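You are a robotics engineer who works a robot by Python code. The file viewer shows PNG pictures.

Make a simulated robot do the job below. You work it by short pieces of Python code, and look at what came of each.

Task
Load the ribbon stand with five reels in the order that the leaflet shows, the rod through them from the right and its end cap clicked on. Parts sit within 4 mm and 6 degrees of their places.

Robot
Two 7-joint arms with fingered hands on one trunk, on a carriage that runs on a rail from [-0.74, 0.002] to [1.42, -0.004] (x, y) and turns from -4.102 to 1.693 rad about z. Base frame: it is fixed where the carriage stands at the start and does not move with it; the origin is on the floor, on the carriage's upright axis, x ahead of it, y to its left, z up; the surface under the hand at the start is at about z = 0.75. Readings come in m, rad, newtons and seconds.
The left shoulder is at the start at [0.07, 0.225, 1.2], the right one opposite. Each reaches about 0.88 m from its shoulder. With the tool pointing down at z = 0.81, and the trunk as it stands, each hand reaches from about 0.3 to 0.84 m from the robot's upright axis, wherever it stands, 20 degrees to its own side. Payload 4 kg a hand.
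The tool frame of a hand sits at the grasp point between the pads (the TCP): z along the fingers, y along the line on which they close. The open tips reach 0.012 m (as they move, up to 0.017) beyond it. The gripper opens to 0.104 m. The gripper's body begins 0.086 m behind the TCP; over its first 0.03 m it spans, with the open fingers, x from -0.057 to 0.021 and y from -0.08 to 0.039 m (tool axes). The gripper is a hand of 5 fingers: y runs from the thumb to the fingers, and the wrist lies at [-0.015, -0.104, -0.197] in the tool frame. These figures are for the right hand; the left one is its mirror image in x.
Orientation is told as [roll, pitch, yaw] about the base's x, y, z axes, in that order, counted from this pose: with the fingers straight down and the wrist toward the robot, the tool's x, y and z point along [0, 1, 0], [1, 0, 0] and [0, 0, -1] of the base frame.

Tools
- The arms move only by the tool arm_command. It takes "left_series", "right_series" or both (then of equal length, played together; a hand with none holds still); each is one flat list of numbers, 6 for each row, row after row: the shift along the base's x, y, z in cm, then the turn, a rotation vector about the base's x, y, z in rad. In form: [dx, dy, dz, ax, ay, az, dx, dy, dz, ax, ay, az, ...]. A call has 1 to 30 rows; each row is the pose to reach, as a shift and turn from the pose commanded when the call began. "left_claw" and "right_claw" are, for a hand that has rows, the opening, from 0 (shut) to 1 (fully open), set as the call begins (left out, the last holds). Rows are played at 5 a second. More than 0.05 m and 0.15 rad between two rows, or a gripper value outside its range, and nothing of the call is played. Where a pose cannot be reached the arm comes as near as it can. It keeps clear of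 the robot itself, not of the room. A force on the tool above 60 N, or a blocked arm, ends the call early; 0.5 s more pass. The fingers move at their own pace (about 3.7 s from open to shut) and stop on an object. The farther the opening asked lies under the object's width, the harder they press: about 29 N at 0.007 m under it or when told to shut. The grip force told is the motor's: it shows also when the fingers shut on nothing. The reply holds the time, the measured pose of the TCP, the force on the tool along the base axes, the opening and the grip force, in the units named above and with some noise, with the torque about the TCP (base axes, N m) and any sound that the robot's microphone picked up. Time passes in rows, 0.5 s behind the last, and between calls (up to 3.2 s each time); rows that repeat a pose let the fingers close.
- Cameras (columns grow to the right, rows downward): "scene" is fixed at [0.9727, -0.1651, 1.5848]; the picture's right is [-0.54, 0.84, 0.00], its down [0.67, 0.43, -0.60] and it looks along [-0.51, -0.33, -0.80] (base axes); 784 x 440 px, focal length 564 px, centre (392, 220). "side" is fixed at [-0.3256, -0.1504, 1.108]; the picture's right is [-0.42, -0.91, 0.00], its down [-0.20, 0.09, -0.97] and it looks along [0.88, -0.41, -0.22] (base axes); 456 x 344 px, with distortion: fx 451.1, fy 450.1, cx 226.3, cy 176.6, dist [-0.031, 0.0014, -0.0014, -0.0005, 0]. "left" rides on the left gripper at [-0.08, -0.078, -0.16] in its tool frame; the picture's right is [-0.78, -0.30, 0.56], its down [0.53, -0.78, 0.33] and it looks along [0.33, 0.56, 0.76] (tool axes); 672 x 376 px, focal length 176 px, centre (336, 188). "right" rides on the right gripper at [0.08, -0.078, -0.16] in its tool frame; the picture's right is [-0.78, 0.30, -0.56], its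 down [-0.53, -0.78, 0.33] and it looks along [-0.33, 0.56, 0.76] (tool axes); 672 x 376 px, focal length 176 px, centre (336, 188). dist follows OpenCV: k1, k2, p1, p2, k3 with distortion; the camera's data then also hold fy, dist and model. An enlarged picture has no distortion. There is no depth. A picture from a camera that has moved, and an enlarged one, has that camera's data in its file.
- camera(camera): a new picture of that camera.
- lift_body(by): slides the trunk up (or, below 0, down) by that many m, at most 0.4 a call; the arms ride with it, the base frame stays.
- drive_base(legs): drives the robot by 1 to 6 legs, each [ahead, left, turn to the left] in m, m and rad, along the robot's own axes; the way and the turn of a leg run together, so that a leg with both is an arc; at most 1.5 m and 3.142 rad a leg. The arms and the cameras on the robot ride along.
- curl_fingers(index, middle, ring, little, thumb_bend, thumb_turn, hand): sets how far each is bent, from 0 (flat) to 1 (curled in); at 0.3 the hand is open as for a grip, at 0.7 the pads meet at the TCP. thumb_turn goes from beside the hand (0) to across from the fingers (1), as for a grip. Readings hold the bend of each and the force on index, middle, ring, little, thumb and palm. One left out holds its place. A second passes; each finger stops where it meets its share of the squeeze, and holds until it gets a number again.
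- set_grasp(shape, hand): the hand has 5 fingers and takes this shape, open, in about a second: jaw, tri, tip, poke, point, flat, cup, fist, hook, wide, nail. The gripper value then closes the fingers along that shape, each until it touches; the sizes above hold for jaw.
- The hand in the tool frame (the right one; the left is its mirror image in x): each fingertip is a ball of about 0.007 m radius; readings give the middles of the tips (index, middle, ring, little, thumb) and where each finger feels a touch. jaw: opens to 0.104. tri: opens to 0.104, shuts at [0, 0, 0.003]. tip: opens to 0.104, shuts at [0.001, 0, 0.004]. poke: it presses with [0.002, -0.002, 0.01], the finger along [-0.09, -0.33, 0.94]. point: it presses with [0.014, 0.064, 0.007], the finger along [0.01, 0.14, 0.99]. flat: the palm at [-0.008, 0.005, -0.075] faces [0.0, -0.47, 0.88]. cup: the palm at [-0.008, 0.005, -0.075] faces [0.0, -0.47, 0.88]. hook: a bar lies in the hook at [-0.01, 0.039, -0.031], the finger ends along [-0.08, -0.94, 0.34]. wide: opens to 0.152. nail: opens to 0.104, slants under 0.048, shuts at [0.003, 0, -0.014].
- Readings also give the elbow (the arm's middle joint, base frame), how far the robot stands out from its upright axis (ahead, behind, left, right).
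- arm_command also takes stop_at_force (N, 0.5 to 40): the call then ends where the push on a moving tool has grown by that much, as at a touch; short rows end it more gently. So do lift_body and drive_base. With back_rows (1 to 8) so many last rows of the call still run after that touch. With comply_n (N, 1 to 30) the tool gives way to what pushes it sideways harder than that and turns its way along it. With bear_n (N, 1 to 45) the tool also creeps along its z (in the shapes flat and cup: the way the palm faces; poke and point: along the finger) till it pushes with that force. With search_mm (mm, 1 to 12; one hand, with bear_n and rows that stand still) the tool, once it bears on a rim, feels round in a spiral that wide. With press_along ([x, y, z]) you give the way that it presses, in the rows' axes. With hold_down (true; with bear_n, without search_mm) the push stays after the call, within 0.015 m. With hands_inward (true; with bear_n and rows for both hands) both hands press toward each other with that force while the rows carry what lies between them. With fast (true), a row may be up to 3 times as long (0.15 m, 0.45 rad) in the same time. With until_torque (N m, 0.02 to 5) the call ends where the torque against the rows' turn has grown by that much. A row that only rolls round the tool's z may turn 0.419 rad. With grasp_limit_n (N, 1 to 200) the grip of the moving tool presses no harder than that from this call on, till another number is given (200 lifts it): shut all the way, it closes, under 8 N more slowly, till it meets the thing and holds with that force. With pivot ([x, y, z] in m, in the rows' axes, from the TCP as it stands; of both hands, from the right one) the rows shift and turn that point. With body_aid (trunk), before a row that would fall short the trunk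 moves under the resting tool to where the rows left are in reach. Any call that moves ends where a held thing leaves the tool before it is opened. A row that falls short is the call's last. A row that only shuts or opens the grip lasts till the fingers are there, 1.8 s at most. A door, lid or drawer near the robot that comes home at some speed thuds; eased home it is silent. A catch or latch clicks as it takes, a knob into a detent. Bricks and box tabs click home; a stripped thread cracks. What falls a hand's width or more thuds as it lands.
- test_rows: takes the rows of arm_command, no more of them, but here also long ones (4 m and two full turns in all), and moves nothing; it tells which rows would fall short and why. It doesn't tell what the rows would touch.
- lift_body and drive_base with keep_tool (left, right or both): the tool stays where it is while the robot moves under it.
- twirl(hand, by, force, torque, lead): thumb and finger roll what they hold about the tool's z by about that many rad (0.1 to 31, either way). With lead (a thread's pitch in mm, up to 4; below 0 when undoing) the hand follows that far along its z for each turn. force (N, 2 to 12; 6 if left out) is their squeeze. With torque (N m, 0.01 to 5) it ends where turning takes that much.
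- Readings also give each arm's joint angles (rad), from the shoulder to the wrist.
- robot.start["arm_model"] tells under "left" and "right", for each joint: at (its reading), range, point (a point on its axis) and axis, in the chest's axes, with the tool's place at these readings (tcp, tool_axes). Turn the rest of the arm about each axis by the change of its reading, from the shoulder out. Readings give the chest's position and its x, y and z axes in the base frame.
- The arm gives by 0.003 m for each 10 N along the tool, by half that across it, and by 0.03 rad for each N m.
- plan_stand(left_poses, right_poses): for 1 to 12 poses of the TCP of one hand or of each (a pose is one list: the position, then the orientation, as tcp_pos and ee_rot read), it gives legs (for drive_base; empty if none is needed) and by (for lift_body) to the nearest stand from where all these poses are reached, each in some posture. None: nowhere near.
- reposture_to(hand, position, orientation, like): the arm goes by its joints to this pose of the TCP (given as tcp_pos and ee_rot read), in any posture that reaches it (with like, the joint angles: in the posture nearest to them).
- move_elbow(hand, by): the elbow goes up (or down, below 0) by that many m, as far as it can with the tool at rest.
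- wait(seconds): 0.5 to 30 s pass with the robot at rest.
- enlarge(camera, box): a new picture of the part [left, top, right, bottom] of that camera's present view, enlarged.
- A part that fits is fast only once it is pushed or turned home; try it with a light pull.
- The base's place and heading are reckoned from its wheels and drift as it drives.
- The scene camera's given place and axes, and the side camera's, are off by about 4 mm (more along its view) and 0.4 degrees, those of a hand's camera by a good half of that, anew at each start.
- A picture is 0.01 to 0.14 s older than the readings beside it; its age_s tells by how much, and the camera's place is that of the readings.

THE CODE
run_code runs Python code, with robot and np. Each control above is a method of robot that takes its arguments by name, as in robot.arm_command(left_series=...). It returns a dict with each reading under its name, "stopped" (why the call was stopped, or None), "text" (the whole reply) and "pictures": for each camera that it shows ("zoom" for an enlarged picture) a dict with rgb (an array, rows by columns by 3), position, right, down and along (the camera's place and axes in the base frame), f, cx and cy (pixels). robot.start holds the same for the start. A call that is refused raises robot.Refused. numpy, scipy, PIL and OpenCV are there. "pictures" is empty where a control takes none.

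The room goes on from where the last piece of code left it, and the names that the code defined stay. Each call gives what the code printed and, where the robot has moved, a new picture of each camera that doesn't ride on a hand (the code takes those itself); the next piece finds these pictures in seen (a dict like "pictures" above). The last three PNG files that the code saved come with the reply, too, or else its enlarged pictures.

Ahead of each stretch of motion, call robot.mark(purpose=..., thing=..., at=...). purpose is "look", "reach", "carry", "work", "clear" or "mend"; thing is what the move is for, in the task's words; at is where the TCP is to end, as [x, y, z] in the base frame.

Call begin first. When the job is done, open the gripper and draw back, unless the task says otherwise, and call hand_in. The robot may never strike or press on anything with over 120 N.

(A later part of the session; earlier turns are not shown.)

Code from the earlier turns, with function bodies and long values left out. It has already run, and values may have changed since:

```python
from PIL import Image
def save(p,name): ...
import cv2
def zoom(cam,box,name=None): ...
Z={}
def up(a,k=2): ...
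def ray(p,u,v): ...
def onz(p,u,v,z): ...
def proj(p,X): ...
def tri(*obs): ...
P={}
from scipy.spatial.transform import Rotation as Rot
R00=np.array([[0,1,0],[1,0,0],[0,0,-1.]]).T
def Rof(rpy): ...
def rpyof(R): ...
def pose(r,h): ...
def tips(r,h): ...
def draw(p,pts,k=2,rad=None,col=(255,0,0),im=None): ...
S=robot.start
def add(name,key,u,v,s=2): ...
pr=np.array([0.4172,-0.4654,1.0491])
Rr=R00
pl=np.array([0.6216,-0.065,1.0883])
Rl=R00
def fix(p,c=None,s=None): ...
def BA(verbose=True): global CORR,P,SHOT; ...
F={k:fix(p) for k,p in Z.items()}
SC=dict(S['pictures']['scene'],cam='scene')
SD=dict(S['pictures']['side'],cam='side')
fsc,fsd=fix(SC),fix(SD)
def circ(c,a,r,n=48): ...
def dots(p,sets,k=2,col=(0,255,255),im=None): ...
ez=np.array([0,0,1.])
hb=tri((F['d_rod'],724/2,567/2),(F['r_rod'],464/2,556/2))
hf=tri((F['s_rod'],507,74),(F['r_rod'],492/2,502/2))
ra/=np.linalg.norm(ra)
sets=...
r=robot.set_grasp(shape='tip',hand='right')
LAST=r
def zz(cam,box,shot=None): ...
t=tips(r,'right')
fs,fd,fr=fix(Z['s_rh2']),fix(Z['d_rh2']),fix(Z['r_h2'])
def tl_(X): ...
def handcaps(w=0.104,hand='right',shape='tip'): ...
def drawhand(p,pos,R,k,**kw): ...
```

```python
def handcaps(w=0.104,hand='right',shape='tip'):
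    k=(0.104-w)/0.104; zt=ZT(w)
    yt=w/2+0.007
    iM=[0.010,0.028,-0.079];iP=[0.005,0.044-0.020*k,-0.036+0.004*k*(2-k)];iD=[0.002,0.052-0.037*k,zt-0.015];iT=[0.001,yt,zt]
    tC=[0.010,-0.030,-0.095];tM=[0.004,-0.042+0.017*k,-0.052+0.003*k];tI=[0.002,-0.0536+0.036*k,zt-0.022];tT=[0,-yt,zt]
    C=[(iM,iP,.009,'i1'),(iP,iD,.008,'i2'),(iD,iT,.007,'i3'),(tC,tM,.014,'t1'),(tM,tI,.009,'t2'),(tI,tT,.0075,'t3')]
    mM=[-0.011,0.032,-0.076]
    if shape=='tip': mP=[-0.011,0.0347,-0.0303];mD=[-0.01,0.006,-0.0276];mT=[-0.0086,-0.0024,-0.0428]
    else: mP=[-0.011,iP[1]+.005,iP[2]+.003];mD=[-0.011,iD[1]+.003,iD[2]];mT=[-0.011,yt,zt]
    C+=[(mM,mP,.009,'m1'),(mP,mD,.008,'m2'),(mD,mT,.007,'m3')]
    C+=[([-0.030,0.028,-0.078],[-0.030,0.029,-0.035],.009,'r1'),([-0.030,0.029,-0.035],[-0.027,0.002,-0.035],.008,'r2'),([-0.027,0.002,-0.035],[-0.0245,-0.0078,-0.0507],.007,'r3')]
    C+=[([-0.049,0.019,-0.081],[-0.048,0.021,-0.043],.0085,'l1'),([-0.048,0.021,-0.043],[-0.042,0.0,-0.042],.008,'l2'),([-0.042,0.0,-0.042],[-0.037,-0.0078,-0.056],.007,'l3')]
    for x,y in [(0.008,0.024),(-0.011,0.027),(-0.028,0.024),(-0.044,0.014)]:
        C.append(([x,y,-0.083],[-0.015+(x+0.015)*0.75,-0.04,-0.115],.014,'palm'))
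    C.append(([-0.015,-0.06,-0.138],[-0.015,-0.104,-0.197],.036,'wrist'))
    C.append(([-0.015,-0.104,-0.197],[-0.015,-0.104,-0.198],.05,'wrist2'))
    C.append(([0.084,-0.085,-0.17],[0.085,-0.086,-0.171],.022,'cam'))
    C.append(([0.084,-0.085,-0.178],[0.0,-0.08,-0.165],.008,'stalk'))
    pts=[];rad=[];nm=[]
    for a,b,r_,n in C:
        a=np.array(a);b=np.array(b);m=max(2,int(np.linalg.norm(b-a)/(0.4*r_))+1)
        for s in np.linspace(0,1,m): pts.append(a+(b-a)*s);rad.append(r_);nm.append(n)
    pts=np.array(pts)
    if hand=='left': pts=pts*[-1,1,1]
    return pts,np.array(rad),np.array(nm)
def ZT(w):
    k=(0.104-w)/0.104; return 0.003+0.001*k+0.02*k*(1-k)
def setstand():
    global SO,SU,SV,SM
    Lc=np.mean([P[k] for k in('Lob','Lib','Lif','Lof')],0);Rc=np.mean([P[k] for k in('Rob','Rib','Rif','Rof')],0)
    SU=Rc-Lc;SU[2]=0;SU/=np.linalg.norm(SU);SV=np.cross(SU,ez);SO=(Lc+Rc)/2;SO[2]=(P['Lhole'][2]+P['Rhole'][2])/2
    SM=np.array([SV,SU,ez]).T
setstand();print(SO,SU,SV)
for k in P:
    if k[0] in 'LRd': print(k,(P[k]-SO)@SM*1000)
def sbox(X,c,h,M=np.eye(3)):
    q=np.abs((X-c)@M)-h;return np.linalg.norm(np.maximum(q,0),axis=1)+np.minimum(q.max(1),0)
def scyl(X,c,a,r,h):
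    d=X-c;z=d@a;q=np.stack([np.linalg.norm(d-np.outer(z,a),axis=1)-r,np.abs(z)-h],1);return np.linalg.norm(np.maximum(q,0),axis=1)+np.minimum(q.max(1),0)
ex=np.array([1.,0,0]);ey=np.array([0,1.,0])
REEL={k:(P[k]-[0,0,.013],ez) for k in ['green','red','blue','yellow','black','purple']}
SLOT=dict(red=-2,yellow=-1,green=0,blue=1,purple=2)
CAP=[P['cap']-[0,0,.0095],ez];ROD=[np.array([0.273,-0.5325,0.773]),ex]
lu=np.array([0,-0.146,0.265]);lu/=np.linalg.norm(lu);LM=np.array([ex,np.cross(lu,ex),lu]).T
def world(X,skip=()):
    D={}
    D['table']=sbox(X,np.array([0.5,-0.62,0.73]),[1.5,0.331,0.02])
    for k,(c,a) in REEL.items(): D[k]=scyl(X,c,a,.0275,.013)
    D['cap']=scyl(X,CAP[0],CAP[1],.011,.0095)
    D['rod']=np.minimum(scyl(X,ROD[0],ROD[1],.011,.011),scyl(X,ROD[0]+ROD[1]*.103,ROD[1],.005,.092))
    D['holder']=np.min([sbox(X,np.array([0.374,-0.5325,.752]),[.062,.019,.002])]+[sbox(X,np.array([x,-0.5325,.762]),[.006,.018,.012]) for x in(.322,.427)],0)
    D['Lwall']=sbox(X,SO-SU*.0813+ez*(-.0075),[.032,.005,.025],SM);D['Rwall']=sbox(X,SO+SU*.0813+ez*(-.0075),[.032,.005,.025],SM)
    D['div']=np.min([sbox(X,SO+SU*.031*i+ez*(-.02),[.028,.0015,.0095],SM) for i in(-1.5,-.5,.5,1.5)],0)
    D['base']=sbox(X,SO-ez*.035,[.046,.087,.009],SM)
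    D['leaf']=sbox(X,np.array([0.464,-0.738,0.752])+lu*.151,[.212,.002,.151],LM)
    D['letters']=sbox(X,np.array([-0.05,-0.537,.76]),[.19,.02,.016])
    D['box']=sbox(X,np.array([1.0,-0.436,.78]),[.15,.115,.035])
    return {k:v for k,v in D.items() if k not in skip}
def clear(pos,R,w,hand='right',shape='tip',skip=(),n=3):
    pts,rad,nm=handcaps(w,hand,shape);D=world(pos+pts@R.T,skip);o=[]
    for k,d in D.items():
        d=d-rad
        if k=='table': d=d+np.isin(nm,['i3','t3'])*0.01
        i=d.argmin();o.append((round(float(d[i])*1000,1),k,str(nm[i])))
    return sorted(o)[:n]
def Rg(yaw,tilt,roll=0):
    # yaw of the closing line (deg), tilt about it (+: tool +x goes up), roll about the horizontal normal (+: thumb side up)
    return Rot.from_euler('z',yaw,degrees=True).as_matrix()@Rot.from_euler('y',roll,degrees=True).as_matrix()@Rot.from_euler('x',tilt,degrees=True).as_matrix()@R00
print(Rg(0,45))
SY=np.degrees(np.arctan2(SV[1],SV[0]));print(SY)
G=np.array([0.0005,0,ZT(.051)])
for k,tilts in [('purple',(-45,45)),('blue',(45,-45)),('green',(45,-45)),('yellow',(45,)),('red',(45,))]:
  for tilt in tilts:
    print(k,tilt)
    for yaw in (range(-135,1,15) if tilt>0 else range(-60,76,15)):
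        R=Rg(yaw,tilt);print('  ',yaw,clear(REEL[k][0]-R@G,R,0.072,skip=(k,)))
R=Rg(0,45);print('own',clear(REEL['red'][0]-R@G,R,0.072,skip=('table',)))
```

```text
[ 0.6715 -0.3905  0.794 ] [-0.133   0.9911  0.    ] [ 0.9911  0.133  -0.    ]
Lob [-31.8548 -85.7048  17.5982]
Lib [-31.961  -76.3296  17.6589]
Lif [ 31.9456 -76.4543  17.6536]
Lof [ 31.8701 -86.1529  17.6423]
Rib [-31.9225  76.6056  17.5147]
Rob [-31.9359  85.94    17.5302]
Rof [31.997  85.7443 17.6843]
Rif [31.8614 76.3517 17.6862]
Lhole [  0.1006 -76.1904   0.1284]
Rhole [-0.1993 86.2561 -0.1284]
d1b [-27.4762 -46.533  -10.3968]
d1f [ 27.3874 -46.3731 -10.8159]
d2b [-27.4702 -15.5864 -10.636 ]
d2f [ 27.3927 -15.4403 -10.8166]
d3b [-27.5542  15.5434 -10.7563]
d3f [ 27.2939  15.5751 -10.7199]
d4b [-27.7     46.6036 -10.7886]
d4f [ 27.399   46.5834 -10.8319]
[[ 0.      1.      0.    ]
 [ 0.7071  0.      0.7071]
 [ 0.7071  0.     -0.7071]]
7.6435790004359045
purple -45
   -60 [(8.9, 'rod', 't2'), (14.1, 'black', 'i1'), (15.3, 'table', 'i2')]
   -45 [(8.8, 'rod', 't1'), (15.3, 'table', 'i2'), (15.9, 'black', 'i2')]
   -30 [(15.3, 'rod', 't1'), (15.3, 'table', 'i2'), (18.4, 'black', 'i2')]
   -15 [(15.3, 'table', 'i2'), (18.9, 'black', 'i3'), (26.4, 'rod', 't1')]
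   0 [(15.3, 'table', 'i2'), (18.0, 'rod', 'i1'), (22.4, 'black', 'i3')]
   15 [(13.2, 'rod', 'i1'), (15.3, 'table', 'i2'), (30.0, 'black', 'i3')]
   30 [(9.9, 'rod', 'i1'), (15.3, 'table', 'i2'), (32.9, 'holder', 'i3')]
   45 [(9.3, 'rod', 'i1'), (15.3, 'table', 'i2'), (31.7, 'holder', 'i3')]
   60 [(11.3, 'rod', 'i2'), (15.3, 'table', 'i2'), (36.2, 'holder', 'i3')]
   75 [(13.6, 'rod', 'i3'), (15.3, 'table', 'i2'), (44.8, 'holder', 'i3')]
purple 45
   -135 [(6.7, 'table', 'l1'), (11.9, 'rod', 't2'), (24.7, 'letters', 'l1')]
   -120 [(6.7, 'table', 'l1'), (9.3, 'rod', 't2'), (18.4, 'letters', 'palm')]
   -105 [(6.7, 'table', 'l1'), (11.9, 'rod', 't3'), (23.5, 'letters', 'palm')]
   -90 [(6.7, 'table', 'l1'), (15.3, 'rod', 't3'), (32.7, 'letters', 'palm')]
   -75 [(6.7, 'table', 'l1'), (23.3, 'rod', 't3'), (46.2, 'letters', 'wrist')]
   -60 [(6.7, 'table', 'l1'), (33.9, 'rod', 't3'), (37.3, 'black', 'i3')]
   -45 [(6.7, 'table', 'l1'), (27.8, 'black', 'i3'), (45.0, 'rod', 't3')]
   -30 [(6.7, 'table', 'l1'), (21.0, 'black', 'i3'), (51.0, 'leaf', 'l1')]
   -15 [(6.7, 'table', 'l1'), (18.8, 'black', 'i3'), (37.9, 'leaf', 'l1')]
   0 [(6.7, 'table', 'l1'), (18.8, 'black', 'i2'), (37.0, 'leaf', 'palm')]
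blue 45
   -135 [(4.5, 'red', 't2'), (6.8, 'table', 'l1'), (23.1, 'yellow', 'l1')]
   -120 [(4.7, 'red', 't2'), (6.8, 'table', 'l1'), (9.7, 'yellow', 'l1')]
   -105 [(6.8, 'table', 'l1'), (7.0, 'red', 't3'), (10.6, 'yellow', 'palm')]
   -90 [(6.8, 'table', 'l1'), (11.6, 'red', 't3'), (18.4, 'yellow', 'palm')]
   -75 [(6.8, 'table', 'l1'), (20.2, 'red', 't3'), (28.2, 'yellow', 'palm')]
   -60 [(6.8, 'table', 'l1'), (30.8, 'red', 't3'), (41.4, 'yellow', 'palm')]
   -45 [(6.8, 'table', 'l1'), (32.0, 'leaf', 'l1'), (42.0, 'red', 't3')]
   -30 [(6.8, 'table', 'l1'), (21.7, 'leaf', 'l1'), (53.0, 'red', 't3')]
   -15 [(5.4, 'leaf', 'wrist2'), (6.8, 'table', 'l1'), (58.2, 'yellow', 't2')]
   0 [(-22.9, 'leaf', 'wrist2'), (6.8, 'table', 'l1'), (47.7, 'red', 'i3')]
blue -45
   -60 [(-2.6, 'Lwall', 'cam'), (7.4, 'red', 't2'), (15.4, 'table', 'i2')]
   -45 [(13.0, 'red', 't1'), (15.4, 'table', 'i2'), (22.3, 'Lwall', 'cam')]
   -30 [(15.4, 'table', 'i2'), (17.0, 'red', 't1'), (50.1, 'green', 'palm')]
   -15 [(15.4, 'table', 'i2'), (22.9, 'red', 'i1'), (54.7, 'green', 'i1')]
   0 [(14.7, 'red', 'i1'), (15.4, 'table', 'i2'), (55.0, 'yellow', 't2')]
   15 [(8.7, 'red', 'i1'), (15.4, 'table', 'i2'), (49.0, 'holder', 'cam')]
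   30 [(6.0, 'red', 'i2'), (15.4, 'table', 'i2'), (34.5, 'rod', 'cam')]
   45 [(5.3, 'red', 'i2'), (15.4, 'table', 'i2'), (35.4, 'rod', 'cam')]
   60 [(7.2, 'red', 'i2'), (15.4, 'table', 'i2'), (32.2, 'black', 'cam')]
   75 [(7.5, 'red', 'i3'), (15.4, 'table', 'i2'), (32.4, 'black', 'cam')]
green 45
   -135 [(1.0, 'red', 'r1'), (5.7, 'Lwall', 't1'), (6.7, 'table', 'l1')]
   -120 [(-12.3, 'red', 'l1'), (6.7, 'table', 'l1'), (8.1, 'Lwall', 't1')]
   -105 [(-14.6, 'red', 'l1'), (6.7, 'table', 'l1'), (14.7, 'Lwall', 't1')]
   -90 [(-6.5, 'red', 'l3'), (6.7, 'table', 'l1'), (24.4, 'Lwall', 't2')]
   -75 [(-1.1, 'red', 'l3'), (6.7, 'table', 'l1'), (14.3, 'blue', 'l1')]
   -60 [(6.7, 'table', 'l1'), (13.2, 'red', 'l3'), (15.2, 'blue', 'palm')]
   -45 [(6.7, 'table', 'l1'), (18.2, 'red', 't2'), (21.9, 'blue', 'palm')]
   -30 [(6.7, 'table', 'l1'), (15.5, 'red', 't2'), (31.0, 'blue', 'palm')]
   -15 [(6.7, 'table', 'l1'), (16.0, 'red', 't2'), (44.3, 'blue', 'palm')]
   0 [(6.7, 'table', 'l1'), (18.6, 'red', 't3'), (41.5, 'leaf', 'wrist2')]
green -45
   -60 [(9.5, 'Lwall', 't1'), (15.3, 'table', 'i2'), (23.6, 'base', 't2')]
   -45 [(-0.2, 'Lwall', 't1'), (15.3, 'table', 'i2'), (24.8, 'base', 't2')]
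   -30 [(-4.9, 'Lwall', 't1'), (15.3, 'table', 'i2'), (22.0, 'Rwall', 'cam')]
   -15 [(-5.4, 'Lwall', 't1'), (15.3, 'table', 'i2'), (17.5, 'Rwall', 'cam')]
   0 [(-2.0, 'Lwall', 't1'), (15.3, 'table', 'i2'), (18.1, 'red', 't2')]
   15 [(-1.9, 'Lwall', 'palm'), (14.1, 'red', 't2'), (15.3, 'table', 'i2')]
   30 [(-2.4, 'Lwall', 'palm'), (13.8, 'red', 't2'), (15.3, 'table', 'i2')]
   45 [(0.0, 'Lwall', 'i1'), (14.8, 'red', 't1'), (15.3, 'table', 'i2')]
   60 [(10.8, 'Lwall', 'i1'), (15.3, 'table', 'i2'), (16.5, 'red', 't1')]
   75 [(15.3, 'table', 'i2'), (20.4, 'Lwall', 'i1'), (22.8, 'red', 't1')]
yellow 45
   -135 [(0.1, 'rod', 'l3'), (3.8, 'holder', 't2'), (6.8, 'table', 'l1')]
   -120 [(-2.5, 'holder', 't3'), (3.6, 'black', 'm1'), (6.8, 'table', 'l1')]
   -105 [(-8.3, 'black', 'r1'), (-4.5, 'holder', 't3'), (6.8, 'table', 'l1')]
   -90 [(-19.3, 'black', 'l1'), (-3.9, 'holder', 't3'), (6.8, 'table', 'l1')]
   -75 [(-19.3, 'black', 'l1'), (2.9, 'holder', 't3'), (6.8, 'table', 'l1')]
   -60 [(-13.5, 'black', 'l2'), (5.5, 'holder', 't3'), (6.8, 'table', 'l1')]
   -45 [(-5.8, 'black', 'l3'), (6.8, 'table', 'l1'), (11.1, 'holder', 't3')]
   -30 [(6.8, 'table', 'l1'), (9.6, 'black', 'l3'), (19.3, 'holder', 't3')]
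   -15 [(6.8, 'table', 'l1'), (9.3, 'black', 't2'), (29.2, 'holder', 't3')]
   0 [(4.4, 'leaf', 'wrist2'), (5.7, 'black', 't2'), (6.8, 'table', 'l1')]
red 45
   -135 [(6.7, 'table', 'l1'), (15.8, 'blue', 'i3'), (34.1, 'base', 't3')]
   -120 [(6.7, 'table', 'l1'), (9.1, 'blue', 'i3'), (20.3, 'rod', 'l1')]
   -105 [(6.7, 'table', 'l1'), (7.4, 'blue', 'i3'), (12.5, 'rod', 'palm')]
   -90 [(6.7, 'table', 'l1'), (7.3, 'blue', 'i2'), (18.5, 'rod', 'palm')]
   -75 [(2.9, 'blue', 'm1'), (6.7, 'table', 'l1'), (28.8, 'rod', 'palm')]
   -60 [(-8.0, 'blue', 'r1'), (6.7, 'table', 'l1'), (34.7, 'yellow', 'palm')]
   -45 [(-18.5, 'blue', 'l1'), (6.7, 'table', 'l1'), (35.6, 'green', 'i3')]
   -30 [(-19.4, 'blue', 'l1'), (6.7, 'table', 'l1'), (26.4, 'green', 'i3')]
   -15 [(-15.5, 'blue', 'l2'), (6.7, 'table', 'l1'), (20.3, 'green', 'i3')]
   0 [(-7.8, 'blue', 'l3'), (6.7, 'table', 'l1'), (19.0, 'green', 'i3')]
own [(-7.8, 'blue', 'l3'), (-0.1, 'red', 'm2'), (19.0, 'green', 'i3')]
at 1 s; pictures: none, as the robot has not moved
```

```python
REEL0=dict(REEL)
def slot(k): return SO+SU*0.031*SLOT[k]
for k in ['purple','blue','green','yellow','red']:
    for tilt in ((45,40,35) if k=='purple' else (-45,-48,-50,45,40)):
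        R=Rg(SY,tilt);print(k,tilt,clear(slot(k)-R@G+ez*.002,R,0.051,skip=(k,)),clear(slot(k)-R@G+ez*.002,R,0.072,skip=(k,),n=2))
    REEL[k]=(slot(k),SU)
REEL=dict(REEL0)
AM=robot.start['arm_model']
def rotm(a,t):
    K=np.array([[0,-a[2],a[1]],[a[2],0,-a[0]],[-a[1],a[0],0]]);return np.eye(3)+np.sin(t)*K+(1-np.cos(t))*K@K
ARM={h:{k:np.array(v,float) for k,v in AM[h].items()} for h in AM}
for h in ARM: ARM[h]['axis']/=np.linalg.norm(ARM[h]['axis'],axis=1)[:,None]
def fk(h,q):
    m=ARM[h];R=np.eye(3);t=np.zeros(3);pts=[];axs=[]
    for i in range(7):
        pts.append(R@m['point'][i]+t);axs.append(R@m['axis'][i])
        Ri=rotm(m['axis'][i],q[i]-m['at'][i]);t=t+R@(m['point'][i]-Ri@m['point'][i]);R=R@Ri
    return R@m['tcp']+t,R@m['tool_axes'].T,np.array(pts),np.array(axs)
def ik(h,pos,R,st,q0,it=60,gain=0.1):
    Rc=rotm(ez,st[1]);c=np.array([st[0],0,st[2]]);p=Rc.T@(pos-c);Rt=Rc.T@R
    lo,hi=ARM[h]['range'].T;mid=(lo+hi)/2;half=(hi-lo)/2;q=np.array(q0,float)
    for i in range(it):
        x,Rx,pts,axs=fk(h,q)
        e=np.r_[p-x,0.3*Rot.from_matrix(Rt@Rx.T).as_rotvec()]
        J=np.vstack([np.cross(axs,x-pts).T,0.3*axs.T])
        Jp=J.T@np.linalg.inv(J@J.T+1e-4*np.eye(6))
        n=-((q-mid)/half)**3*gain*(i<it-8)
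        dq=Jp@e+(np.eye(7)-Jp@J)@n;dq*=min(1,0.3/(np.abs(dq).max()+1e-9));q=np.clip(q+dq,lo,hi)
    return q,np.linalg.norm(e),np.minimum(q-lo,hi-q).min(),Rc@pts[3]+c,Rc@pts[5]+c
def gp(c,R,g=G): return (c-R@g,R)
poses_r={'ppick':gp(REEL['purple'][0],Rg(-10,-47)),'pplace':gp(slot('purple'),Rg(SY,43)),'bpick':gp(REEL['blue'][0],Rg(-65,43)),'bplace':gp(slot('blue'),Rg(SY,-47)),
'gpick':gp(REEL['green'][0],Rg(-50,43)),'ypick':gp(REEL['yellow'][0],Rg(-25,43)),'rpick':gp(REEL['red'][0],Rg(-70,43)),'rplace':gp(slot('red'),Rg(SY,-47)),
'cpick':gp(CAP[0],Rg(0,-45)),'cplace':gp(SO-SU*.11,Rg(SY,45))}
poses_l={'rodpick':gp(ROD[0],Rg(-90,30)),'rod0':gp(SO+SU*.29,Rg(SY-180,30)),'rod1':gp(SO+SU*.097,Rg(SY-180,30))}
for st in [(0.2,-0.6,1.2),(0.3,-0.6,1.2),(0.3,-0.9,1.2),(0.4,-1.0,1.2),(0.45,-1.3,1.2)]:
    print(st)
    for h,ps in(('right',poses_r),('left',poses_l)):
        q=ARM[h]['at']
        for k,(p,R) in ps.items():
            q,e,m,el,wr=ik(h,p,R,st,q);print('  ',k,np.round(q,2),round(e,3),round(m,2),np.round(el,2),np.round(wr,2))
```

```text
', 't3')] [(-8.0, 'Lwall', 'l1'), (16.2, 'div', 't3')]
yellow -45 [(-0.0, 'green', 'm2'), (11.7, 'div', 'i3'), (12.0, 'blue', 't1')] [(-0.0, 'green', 'm2'), (14.4, 'blue', 't1')]
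yellow -48 [(-1.0, 'green', 'm2'), (9.9, 'blue', 't1'), (11.6, 'div', 'i3')] [(-1.0, 'green', 'm2'), (12.4, 'blue', 't1')]
yellow -50 [(-1.7, 'green', 'm2'), (8.5, 'blue', 't1'), (11.5, 'div', 'i3')] [(-1.7, 'green', 'm2'), (11.1, 'blue', 't1')]
yellow 45 [(-12.6, 'Lwall', 'r2'), (11.3, 'div', 't3'), (11.4, 'green', 'i3')] [(-12.6, 'Lwall', 'r2'), (16.1, 'div', 't3')]
yellow 40 [(-10.8, 'Lwall', 'r1'), (11.3, 'div', 't3'), (11.3, 'green', 'i3')] [(-10.8, 'Lwall', 'r1'), (16.2, 'div', 't3')]
red -45 [(-0.0, 'yellow', 'm2'), (6.5, 'Lwall', 't3'), (11.7, 'div', 'i3')] [(-0.0, 'yellow', 'm2'), (10.8, 'Lwall', 't3')]
red -48 [(-1.0, 'yellow', 'm2'), (6.5, 'Lwall', 't3'), (9.9, 'green', 't1')] [(-1.0, 'yellow', 'm2'), (10.8, 'Lwall', 't3')]
red -50 [(-1.7, 'yellow', 'm2'), (6.5, 'Lwall', 't3'), (8.5, 'green', 't1')] [(-1.7, 'yellow', 'm2'), (10.9, 'Lwall', 't3')]
red 45 [(-6.0, 'Lwall', 'i2'), (11.4, 'yellow', 'i3'), (11.8, 'div', 't3')] [(0.2, 'Lwall', 'i2'), (17.1, 'yellow', 'i3')]
red 40 [(-4.8, 'Lwall', 't2'), (11.3, 'yellow', 'i3'), (11.9, 'div', 't3')] [(0.7, 'Lwall', 'i2'), (17.0, 'yellow', 'i3')]
(0.2, -0.6, 1.2)
   ppick [-0.26  1.4  -0.73  2.09 -0.5  -0.96  1.  ] 0.0 0.42 [-0.06 -0.5   1.13] [ 0.17 -0.45  0.91]
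   pplace [ 0.73  0.32 -0.75  1.08  1.56 -1.11 -0.28] 0.0 0.72 [ 0.27 -0.43  0.96] [ 0.58 -0.49  0.93]
   bpick [ 0.3   0.69 -0.4   1.38  0.79 -0.52  0.94] 0.0 1.09 [ 0.09 -0.45  0.95] [ 0.37 -0.6   0.9 ]
   bplace [ 0.54  0.19 -1.06  1.61 -0.33 -1.27  0.12] 0.0 0.59 [ 0.25 -0.37  0.92] [ 0.55 -0.23  0.95]
   gpick [ 0.56  0.41 -0.46  1.09  0.97 -0.61  0.49] 0.0 0.81 [ 0.21 -0.43  0.94] [ 0.5  -0.57  0.9 ]
   ypick [ 0.19  0.73 -0.04  1.2   1.66 -1.14 -0.4 ] 0.0 0.87 [ 0.06 -0.45  0.95] [ 0.26 -0.69  0.9 ]
   rpick [ 0.15  0.38 -0.18  1.6   0.32 -0.73  1.09] 0.0 0.78 [ 0.12 -0.36  0.89] [ 0.41 -0.5   0.9 ]
   rplace [ 0.62  0.3  -0.99  1.52 -0.19 -1.1   0.07] 0.0 0.7 [ 0.25 -0.41  0.94] [ 0.56 -0.33  0.95]
   cpick [ 0.01  0.43 -0.88  2.07 -0.6  -1.3   0.15] 0.0 0.45 [ 0.07 -0.34  0.89] [ 0.37 -0.23  0.92]
   cplace [ 1.12  0.15 -0.38  0.1   1.41 -1.38 -0.86] 0.041 0.07 [ 0.33 -0.44  1.03] [ 0.57 -0.64  0.95]
   rodpick [ 0.52 -0.4  -1.51  0.85 -0.27 -1.3   0.48] 0.271 0.0 [ 0.43 -0.06  0.94] [ 0.32 -0.35  0.84]
   rod0 [ 0.69  1.01 -1.13  1.85  1.86 -1.05 -2.11] 0.0 0.67 [0.65 0.3  1.05] [0.72 0.   0.98]
   rod1 [ 0.81  0.42 -0.99  1.33  1.62 -1.26 -2.01] 0.0 0.75 [0.65 0.11 0.99] [ 0.75 -0.19  0.98]
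(0.3, -0.6, 1.2)
   ppick [-0.05  1.63 -1.26  2.09 -0.81 -1.02  1.47] 0.0 0.43 [ 0.04 -0.51  1.2 ] [ 0.17 -0.45  0.91]
   pplace [ 0.54  0.6  -0.78  1.48  1.64 -1.02 -0.18] 0.0 0.98 [ 0.26 -0.47  0.96] [ 0.58 -0.49  0.93]
   bpick [ 0.03  0.95 -0.35  1.56  0.93 -0.37  1.  ] 0.0 0.95 [ 0.1  -0.46  1.  ] [ 0.37 -0.6   0.9 ]
   bplace [ 0.26  0.33 -0.94  1.95 -0.45 -1.3   0.02] 0.0 0.57 [ 0.26 -0.36  0.89] [ 0.55 -0.23  0.95]
   gpick [ 0.28  0.56 -0.3   1.41  1.01 -0.67  0.5 ] 0.0 0.96 [ 0.21 -0.43  0.93] [ 0.5  -0.57  0.9 ]
   ypick [-0.08  0.77  0.22  1.28  1.73 -1.24 -0.5 ] 0.0 0.76 [ 0.1  -0.42  0.96] [ 0.26 -0.69  0.9 ]
   rpick [-0.13  0.44  0.03  1.8   0.49 -0.72  0.94] 0.0 0.71 [ 0.13 -0.33  0.89] [ 0.41 -0.5   0.9 ]
   rplace [ 0.34  0.46 -0.83  1.86 -0.26 -1.14 -0.02] 0.0 0.65 [ 0.25 -0.4   0.91] [ 0.56 -0.33  0.95]
   cpick [-0.25  0.64 -0.83  2.26 -0.71 -1.25  0.27] 0.0 0.25 [ 0.07 -0.35  0.92] [ 0.37 -0.23  0.92]
   cplace [ 0.84  0.4  -0.48  0.63  1.6  -1.45 -0.68] 0.0 0.55 [ 0.36 -0.47  1.  ] [ 0.6  -0.67  0.93]
   rodpick [ 0.26 -0.4  -1.53  0.81 -0.52 -1.37  0.45] 0.374 0.0 [ 0.46 -0.02  0.9 ] [ 0.33 -0.29  0.78]
   rod0 [ 0.72  1.05 -1.36  2.12  1.64 -0.82 -1.84] 0.0 0.39 [0.75 0.31 1.06] [0.72 0.   0.98]
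   rod1 [ 0.77  0.46 -1.15  1.63  1.51 -1.08 -1.74] 0.0 0.86 [0.74 0.13 0.98] [ 0.75 -0.19  0.98]
(0.3, -0.9, 1.2)
   ppick [-0.2   1.28 -0.63  2.03 -0.45 -0.66  0.67] 0.0 0.48 [-0.09 -0.39  1.09] [ 0.17 -0.45  0.91]
   pplace [ 0.74  0.21 -0.93  1.16  1.58 -1.16 -0.3 ] 0.0 0.61 [ 0.27 -0.41  0.96] [ 0.58 -0.49  0.93]
   bpick [ 0.47  0.61 -0.64  1.34  0.99 -0.53  0.71] 0.0 1.01 [ 0.11 -0.42  0.95] [ 0.37 -0.6   0.9 ]
   bplace [ 0.46  0.13 -1.19  1.74 -0.36 -1.22 -0.01] 0.0 0.53 [ 0.24 -0.33  0.9 ] [ 0.55 -0.23  0.95]
   gpick [ 0.6   0.29 -0.61  1.11  1.06 -0.67  0.35] 0.0 0.69 [ 0.23 -0.4   0.94] [ 0.5  -0.57  0.9 ]
   ypick [ 0.44  0.64 -0.32  1.08  1.67 -1.25 -0.5 ] 0.0 0.76 [ 0.1  -0.42  0.96] [ 0.26 -0.69  0.9 ]
   rpick [ 0.24  0.41 -0.44  1.6   0.46 -0.7   1.  ] 0.0 0.81 [ 0.13 -0.35  0.9 ] [ 0.41 -0.5   0.9 ]
   rplace [ 0.6   0.23 -1.14  1.62 -0.18 -1.06 -0.02] 0.0 0.63 [ 0.24 -0.39  0.93] [ 0.56 -0.33  0.95]
   cpick [ 0.    0.5  -1.03  2.14 -0.58 -1.17  0.06] 0.0 0.37 [ 0.06 -0.3   0.89] [ 0.37 -0.23  0.92]
   cplace [ 1.03  0.01 -0.57  0.33  1.46 -1.45 -0.78] 0.036 0.3 [ 0.39 -0.42  1.08] [ 0.58 -0.64  0.94]
   rodpick [ 0.62 -0.4  -1.5   0.8  -0.24 -1.45  0.7 ] 0.264 0.0 [ 0.51 -0.15  0.95] [ 0.34 -0.4   0.85]
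   rod0 [ 1.23  1.41 -2.12  2.28 -1.34  0.37  1.17] 0.0 0.23 [0.82 0.24 1.17] [0.72 0.   0.98]
   rod1 [ 0.95  0.92 -1.48  1.88 -1.45  0.66  1.5 ] 0.0 0.63 [0.83 0.1  1.07] [ 0.75 -0.19  0.98]
(0.4, -1.0, 1.2)
   ppick [-0.1   1.47 -0.85  1.97 -0.78 -0.54  1.1 ] 0.0 0.54 [-0.03 -0.37  1.15] [ 0.17 -0.45  0.91]
   pplace [ 0.68  0.38 -1.01  1.42  1.64 -1.16 -0.28] 0.0 0.78 [ 0.27 -0.42  0.96] [ 0.58 -0.49  0.93]
   bpick [ 0.42  0.73 -0.67  1.42  1.23 -0.51  0.51] 0.0 1.1 [ 0.13 -0.4   0.97] [ 0.37 -0.6   0.9 ]
   bplace [ 0.27  0.27 -1.15  1.99 -0.4  -1.18 -0.13] 0.0 0.53 [ 0.24 -0.3   0.88] [ 0.55 -0.23  0.95]
   gpick [ 0.49  0.38 -0.58  1.3   1.13 -0.75  0.27] 0.0 0.78 [ 0.24 -0.38  0.93] [ 0.5  -0.57  0.9 ]
   ypick [ 0.43  0.69 -0.31  1.06  1.72 -1.35 -0.61] 0.0 0.65 [ 0.14 -0.4   0.97] [ 0.26 -0.69  0.9 ]
   rpick [ 0.14  0.54 -0.43  1.71  0.65 -0.66  0.87] 0.0 0.81 [ 0.14 -0.32  0.91] [ 0.41 -0.5   0.9 ]
   rplace [ 0.44  0.36 -1.09  1.86 -0.18 -1.04 -0.13] 0.0 0.65 [ 0.24 -0.36  0.91] [ 0.56 -0.33  0.95]
   cpick [-0.12  0.74 -1.03  2.28 -0.62 -1.04  0.14] 0.0 0.24 [ 0.06 -0.28  0.94] [ 0.37 -0.23  0.92]
   cplace [ 1.1  -0.02 -0.59  0.12  1.48 -1.54 -0.97] 0.0 0.09 [ 0.43 -0.43  1.06] [ 0.6  -0.67  0.93]
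   rodpick [ 0.57 -0.4  -1.51  0.68 -0.28 -1.55  0.78] 0.375 0.0 [ 0.59 -0.16  0.94] [ 0.42 -0.39  0.81]
   rod0 [ 0.52  1.36 -1.65  2.49  0.56 -0.36 -0.86] 0.0 0.02 [0.93 0.2  1.12] [0.72 0.   0.98]
   rod1 [ 0.65  0.89 -1.28  2.12  1.15 -0.7  -1.15] 0.0 0.39 [0.92 0.08 1.02] [ 0.75 -0.19  0.98]
(0.45, -1.3, 1.2)
   ppick [-1.15  2.39  0.08  1.87 -0.89 -0.88  1.78] 0.14 0.0 [ 0.09 -0.42  1.28] [ 0.18 -0.49  0.98]
   pplace [-1.15  2.57  0.75  1.64  0.23  0.57  1.85] 0.343 0.0 [ 0.16 -0.44  1.31] [ 0.39 -0.58  1.14]
   bpick [-1.15  2.46  0.9   1.66 -0.65 -0.19  3.  ] 0.388 0.0 [ 0.12 -0.43  1.3 ] [ 0.38 -0.59  1.18]
   bplace [-1.15  2.57  0.77  2.51 -0.19 -2.01  1.19] 0.562 0.0 [ 0.16 -0.44  1.31] [ 0.39 -0.31  1.12]
   gpick [-1.15  2.57  1.01  1.65 -0.38 -0.12  2.8 ] 0.417 0.0 [ 0.16 -0.44  1.31] [ 0.44 -0.57  1.21]
   ypick [-1.15  2.57  0.29  1.08  0.67  1.06  1.66] 0.29 0.0 [ 0.15 -0.44  1.3 ] [ 0.2  -0.71  1.14]
   rpick [-1.15  2.57  0.71  1.82 -0.46 -0.53  3.  ] 0.321 0.0 [ 0.16 -0.44  1.3 ] [ 0.39 -0.53  1.11]
   rplace [-1.15  2.57  0.78  2.21 -0.12 -1.35  1.18] 0.43 0.0 [ 0.16 -0.44  1.31] [ 0.41 -0.4   1.11]
   cpick [-1.15  2.57  0.4   2.51 -0.57 -2.01  1.11] 0.486 0.0 [ 0.15 -0.44  1.3 ] [ 0.33 -0.31  1.06]
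   cplace [-1.15  2.57  0.72  1.12  0.22  1.02  1.9 ] 0.432 0.0 [ 0.16 -0.44  1.31] [ 0.3  -0.71  1.21]
   rodpick [ 0.8  -0.4  -1.47  0.5  -0.07 -1.55  0.98] 0.296 0.0 [ 0.6  -0.26  0.99] [ 0.38 -0.47  0.87]
   rod0 [ 0.04  1.38 -1.6   2.51 -0.65 -0.53  0.15] 0.037 0.0 [1.   0.08 1.12] [0.73 0.   0.96]
   rod1 [ 0.45  1.14 -1.26  2.34  0.61 -0.57 -0.59] 0.0 0.17 [0.99 0.   1.06] [ 0.75 -0.19  0.98]
at 1 s; pictures: none, as the robot has not moved
```

```python
for tilt in (45,42,38):
    R=Rg(SY,tilt);print(tilt,clear(slot('purple')-R@G+ez*.001,R,0.051,skip=('purple',)))
poses_r.update({'rodpickA':gp(ROD[0],Rg(-90,35)),'rodA0':gp(SO+SU*.29,rotm(SU,-1.3)@Rg(SY-180,35)),'rodA1':gp(SO+SU*.097,rotm(SU,-1.3)@Rg(SY-180,35)),'b':poses_r['rplace'],'rodpickB':gp(ROD[0],Rg(90,-35)),'rodB0':gp(SO+SU*.29,Rg(SY,-35)),'rodB1':gp(SO+SU*.097,Rg(SY,-35))})
for st in [(0,0,1.2),(0,0,1.12)]:
    q=np.array([0,1.4,-0.7,2.1,-.5,-.9,1]);print(st)
    for k,(p,R) in poses_r.items():
        if k=='cplace':continue
        q,e,m,el,wr=ik('right',p,R,st,q);print('  ',k,np.round(q,2),round(e,3),round(m,2),np.round(el,2),np.round(wr,2))
from scipy.special import comb
CMD={'right':(np.array([0.4171,-0.4656,1.0488]),R00.copy()),'left':(np.array([0.622,-0.0649,1.0884]),R00.copy())}
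def sstep(x): x=np.clip(x,0,1);return x*x*(3-2*x)
def path(ctrl,R0_,R1_,rot=(0,1),vmax=0.042,wmax=0.135,nmin=3,ramp=0.25,g=np.zeros(3),Rmid=None):
    # Bezier path of the tool point g, with the turn spread over the part rot of it
    ctrl=np.array(ctrl);n=len(ctrl)-1;s=np.linspace(0,1,600)
    rv=Rot.from_matrix(R1_@R0_.T).as_rotvec()
    def at(s):
        X=sum(comb(n,i)*np.outer(s**i*(1-s)**(n-i),ctrl[i]) for i in range(n+1))
        f=sstep((s-rot[0])/(rot[1]-rot[0]));Rs=Rot.from_rotvec(np.outer(f,rv)).as_matrix()@R0_
        if Rmid is not None: Rs=Rot.from_rotvec(np.outer(4*f*(1-f),Rmid)).as_matrix()@Rs
        return X-Rs@g,Rs
    X,Rs=at(s)
    da=Rot.from_matrix(Rs[1:]@Rs[:-1].transpose(0,2,1)).magnitude()
    c=np.r_[0,np.cumsum(((np.linalg.norm(np.diff(X,axis=0),axis=1)/vmax)**4+(da/wmax)**4)**.25+1e-9)]
    N=max(nmin,int(np.ceil(c[-1]/(1-ramp))))
    t=np.linspace(0,1,400);v=np.minimum(sstep(t/ramp),sstep((1-t)/ramp)) if ramp>0 else np.ones(400);u=np.cumsum(v);u/=u[-1]
    X,Rs=at(np.interp(np.interp(np.arange(1,N+1)/N,t,u)*c[-1],c,s))
    return list(zip(X,Rs))
def rows(h,ps):
    p0,R_=CMD[h];return [float(x) for p,R in ps for x in np.r_[(p-p0)*100,Rot.from_matrix(R@R_.T).as_rotvec()]]
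def brief(r,h):
    p,R=pose(r,h)
    print('t',r['time'],'stopped',r['stopped'],'| pos',p,'err mm',(p-CMD[h][0])*1000,'rot err',Rot.from_matrix(R@CMD[h][1].T).as_rotvec())
    print('  F',r[h+'_force'],'M',r[h+'_moment'],'w',r[h+'_width'],'grip',r[h+'_grip_force'],r[h+'_finger forces'],'q',r[h+'_joint angles'],'chest',r['chest position'])
    print('  tips',r[h+'_fingertips'],'bend',r[h+'_bend'])
    for k in r:
        if k not in S and k!='pictures': print('  ',k,r[k])
    for l in r['text'].split('\n'):
        if l.split(':')[0] not in r: print('  >',l)
def go(h,ps,claw=None,**kw):
    global LAST
    a={h+'_series':rows(h,ps)}
    if claw is not None: a[h+'_claw']=claw
    r=robot.arm_command(**a,**kw);LAST=r
    CMD[h]=(np.array(ps[-1][0]),ps[-1][1]);brief(r,h)
    if r['stopped']: CMD[h]=pose(r,h)
    return r
def check(h,ps,w,shape='tip',skip=(),held=None):
    o=sorted([clear(p,R,w,h,shape,skip,1)[0]+(i,) for i,(p,R) in enumerate(ps)])[:3];print(len(ps),'rows; clearance',o)
    if held is not None:
        print('  held',[min((round(float(d.min())*1000),k) for k,d in world(p+held@R.T,skip).items()) for p,R in ps])
    print('  ',robot.test_rows(**{h+'_series':rows(h,ps)})['text'])
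Rp=Rg(-12,-47);c=REEL['purple'][0]
p0=CMD['right'][0]+CMD['right'][1]@G
hov=c+ez*0.035-Rp[:,2]*0.012
ps=path([p0,p0+[-0.06,-0.06,-0.06],hov+ez*0.09-Rp[:,2]*0.03,hov],CMD['right'][1],Rp,rot=(0,0.85),g=G)
check('right',ps,0.075)
```

```text
45 [(6.1, 'div', 'l1'), (7.0, 'Rwall', 'i3'), (19.1, 'base', 't3')]
42 [(6.9, 'Rwall', 'i3'), (9.7, 'div', 'l1'), (19.2, 'base', 't3')]
38 [(6.9, 'Rwall', 'i3'), (10.7, 'div', 't3'), (19.2, 'base', 't3')]
(0, 0, 1.2)
   ppick [-0.09  1.62 -1.15  2.05 -0.29 -1.24  1.55] 0.0 0.46 [ 0.08 -0.57  1.2 ] [ 0.17 -0.45  0.91]
   pplace [ 0.74  0.58 -0.34  0.69  1.61 -1.11 -0.43] 0.0 0.66 [ 0.28 -0.4   1.  ] [ 0.58 -0.49  0.93]
   bpick [-0.01  0.78  0.18  1.21  0.75 -0.49  1.03] 0.0 1.14 [ 0.09 -0.47  0.96] [ 0.37 -0.6   0.9 ]
   bplace [ 0.6   0.49 -0.71  1.36 -0.22 -1.21  0.24] 0.0 0.8 [ 0.26 -0.37  0.96] [ 0.55 -0.23  0.95]
   gpick [ 0.5   0.65 -0.02  0.79  1.07 -0.53  0.39] 0.0 0.75 [ 0.22 -0.43  0.97] [ 0.5  -0.57  0.9 ]
   ypick [-0.12  0.69  0.68  1.09  1.53 -1.15 -0.37] 0.0 0.85 [ 0.06 -0.45  0.95] [ 0.26 -0.69  0.9 ]
   rpick [ 0.12  0.34  0.46  1.42  0.25 -0.74  0.99] 0.0 0.74 [ 0.12 -0.35  0.89] [ 0.41 -0.5   0.9 ]
   rplace [ 0.56  0.54 -0.52  1.25 -0.17 -1.01  0.08] 0.0 0.94 [ 0.24 -0.39  0.96] [ 0.56 -0.33  0.95]
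   cpick [-0.    0.49 -0.4   1.91 -0.47 -1.38  0.26] 0.0 0.6 [ 0.09 -0.38  0.9 ] [ 0.37 -0.23  0.92]
   rodpickA [-0.61 -0.01  0.76  2.17  0.11 -0.88  1.26] 0.0 0.34 [-0.11 -0.24  0.91] [ 0.14 -0.43  0.93]
   rodA0 [ 0.33 -0.4   0.17  1.37 -1.15 -1.16  3.  ] 0.273 0.0 [ 0.19 -0.1   0.91] [ 0.51 -0.11  0.92]
   rodA1 [ 0.48 -0.4   0.6   1.48 -0.87 -0.93  3.  ] 0.117 0.0 [ 0.23 -0.1   0.93] [ 0.52 -0.25  0.94]
   b [ 1.6  -0.15  2.57  1.25  0.57 -0.36  2.45] 0.002 0.0 [ 0.41 -0.19  1.19] [ 0.56 -0.33  0.95]
   rodpickB [ 1.53  0.73  2.38  1.59 -1.61 -1.64  2.19] 0.0 0.19 [ 0.31 -0.46  1.18] [ 0.17 -0.64  0.95]
   rodB0 [ 1.95 -0.4   2.57  1.87  1.43 -0.43  2.27] 0.467 0.0 [ 0.37 -0.1   1.3 ] [ 0.46 -0.29  1.06]
   rodB1 [ 1.71 -0.4   2.57  1.44  0.54 -0.26  2.76] 0.054 0.0 [ 0.39 -0.1   1.23] [ 0.54 -0.24  0.98]
(0, 0, 1.12)
   ppick [ 0.08  1.86 -1.25  2.25 -0.21 -1.21  1.54] 0.0 0.26 [ 0.07 -0.56  1.2 ] [ 0.17 -0.45  0.91]
   pplace [ 0.73  0.66 -0.3   0.95  1.54 -1.18 -0.19] 0.0 0.82 [ 0.27 -0.43  0.93] [ 0.58 -0.49  0.93]
   bpick [-0.06  0.83  0.31  1.41  0.72 -0.69  1.11] 0.0 1.1 [ 0.08 -0.48  0.9 ] [ 0.37 -0.6   0.9 ]
   bplace [ 0.73  0.59 -0.78  1.52 -0.06 -1.38  0.2 ] 0.0 0.63 [ 0.27 -0.4   0.91] [ 0.55 -0.23  0.95]
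   gpick [ 0.45  0.74 -0.01  1.05  0.91 -0.7   0.68] 0.0 1.02 [ 0.2  -0.45  0.9 ] [ 0.5  -0.57  0.9 ]
   ypick [-0.2   0.75  0.76  1.3   1.51 -1.22 -0.15] 0.0 0.79 [ 0.04 -0.47  0.88] [ 0.26 -0.69  0.9 ]
   rpick [ 0.11  0.45  0.43  1.61  0.27 -0.95  1.12] 0.0 0.85 [ 0.12 -0.38  0.82] [ 0.41 -0.5   0.9 ]
   rplace [ 0.67  0.66 -0.61  1.41 -0.   -1.19  0.06] 0.0 0.82 [ 0.25 -0.43  0.92] [ 0.56 -0.33  0.95]
   cpick [ 0.12  0.63 -0.46  2.1  -0.31 -1.62  0.24] 0.0 0.39 [ 0.12 -0.42  0.85] [ 0.37 -0.23  0.92]
   rodpickA [-0.56  0.02  0.9   2.37  0.22 -1.15  1.17] 0.0 0.14 [-0.1  -0.25  0.82] [ 0.14 -0.43  0.93]
   rodA0 [ 0.37 -0.4   0.03  1.51 -1.09 -1.37  3.  ] 0.235 0.0 [ 0.2  -0.09  0.83] [ 0.51 -0.09  0.91]
   rodA1 [ 0.49 -0.4   0.43  1.63 -0.82 -1.17  3.  ] 0.081 0.0 [ 0.23 -0.1   0.85] [ 0.52 -0.22  0.94]
   b [ 1.8  -0.18  2.57  1.42  0.43 -0.32  2.52] 0.013 0.0 [ 0.4  -0.18  1.18] [ 0.56 -0.33  0.95]
   rodpickB [ 1.89  0.73  2.17  1.74 -1.81 -1.6   2.21] 0.0 0.39 [ 0.3  -0.46  1.18] [ 0.17 -0.64  0.95]
   rodB0 [ 1.9  -0.4   2.57  1.86  0.99  0.03  3.  ] 0.438 0.0 [ 0.38 -0.1   1.21] [ 0.46 -0.29  0.96]
   rodB1 [ 1.95 -0.4   2.57  1.6   0.41 -0.21  2.8 ] 0.103 0.0 [ 0.37 -0.1   1.22] [ 0.54 -0.26  1.  ]
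13 rows; clearance [(28.6, 'purple', 'i3', 12), (31.3, 'purple', 'i3', 11), (46.9, 'purple', 't3', 10)]
   every row is in reach
right fingertips at the last pose, as now bent (base frame): [[0.312, -0.604, 0.81], [0.258, -0.565, 0.849], [0.252, -0.57, 0.865], [0.25, -0.573, 0.878], [0.197, -0.58, 0.811]]
at 1 s; pictures: scene, side
```

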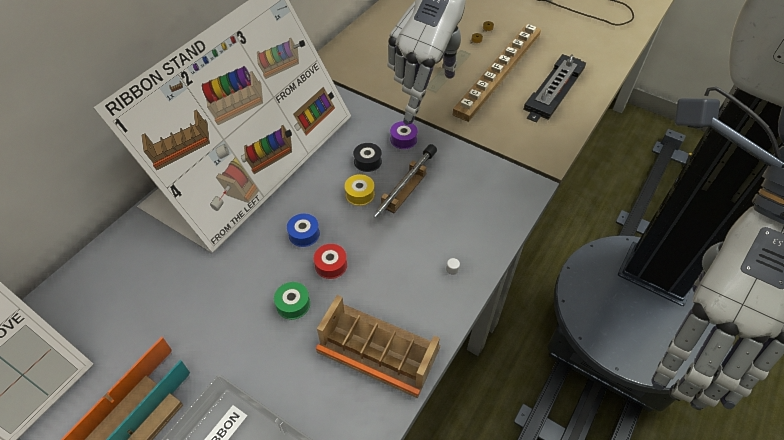

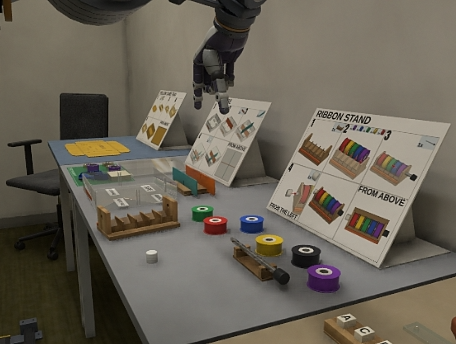

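```python
robot.mark(purpose='reach',thing='purple reel',at=[float(x) for x in c-Rp@G])
r=go('right',ps,claw=0.70)
SH=1
def box_of(p,pts,m=6):
    u=proj(p,pts);H,W=p['rgb'].shape[:2]
    return [int(max(0,u[:,0].min()-m)),int(max(0,u[:,1].min()-m)),int(min(W,u[:,0].max()+m)),int(min(H,u[:,1].max()+m))]
def cube(c,h): return np.array(c)+h*np.vstack([np.eye(3),-np.eye(3)])
def look(cam,pts,m=6):
    if cam in('left','right'): p=fix(dict(robot.camera(camera=cam)['pictures'][cam],cam=cam))
    else: p=fix(SC if cam=='scene' else SD)
    return zz(cam,box_of(p,pts,m),SH)
def reelsets(c,a): return [circ(c+a*.013,a,.0275),circ(c-a*.013,a,.0275),circ(c+a*.013,a,.0075,16)]
def show(pics,sets=(),tp=None,name='a.png',k=1):
    ims=[]
    for p in pics:
        f=fix(p);im=dots(f,sets,k)
        if tp is not None: draw(f,tp,k,.007,im=im)
        ims.append(im)
    W=max(i.shape[1] for i in ims)
    Image.fromarray(np.vstack([np.pad(i,((0,0),(0,W-i.shape[1]),(0,0))) for i in ims])).save(name)
pa=look('right',cube(c+ez*.02,.06));pb=look('scene',cube(c+ez*.02,.06));pc=look('side',cube(c+ez*.02,.06))
show([pa,pb],reelsets(c,ez),tips(r,'right')[[0,4]],k=2);show([pc],reelsets(c,ez),tips(r,'right')[[0,4]],k=2,name='b.png')
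```

```text
t 3.9 stopped None | pos [ 0.2551 -0.5901  0.8148] err mm [-0.2913  0.7396  2.3337] rot err [-0.0009 -0.0008 -0.0016]
  F [0.2, 0.3, 0.1] M [-0.01, -0.01, 0.02] w 0.072 grip 0.0 [0.0, 0.0, 0.1, 0.1, 0.0, 0.0] q [-0.447, 1.782, -0.801, 2.183, -0.178, -1.299, 1.628] chest [-0.0005, -0.0002, 1.1998]
  tips [[0.0, 0.0445, 0.0041], [-0.0093, -0.0026, -0.0467], [-0.0252, -0.0061, -0.0559], [-0.0373, -0.0076, -0.0617], [-0.0001, -0.0436, 0.0031]] bend [0.41, 0.93, 0.95, 0.96, 0.44, 1.0]
   right joints allow a turn about the tool's z of [6.283, -2.618]
at 4 s; pictures: scene, side, a.png, b.png
```

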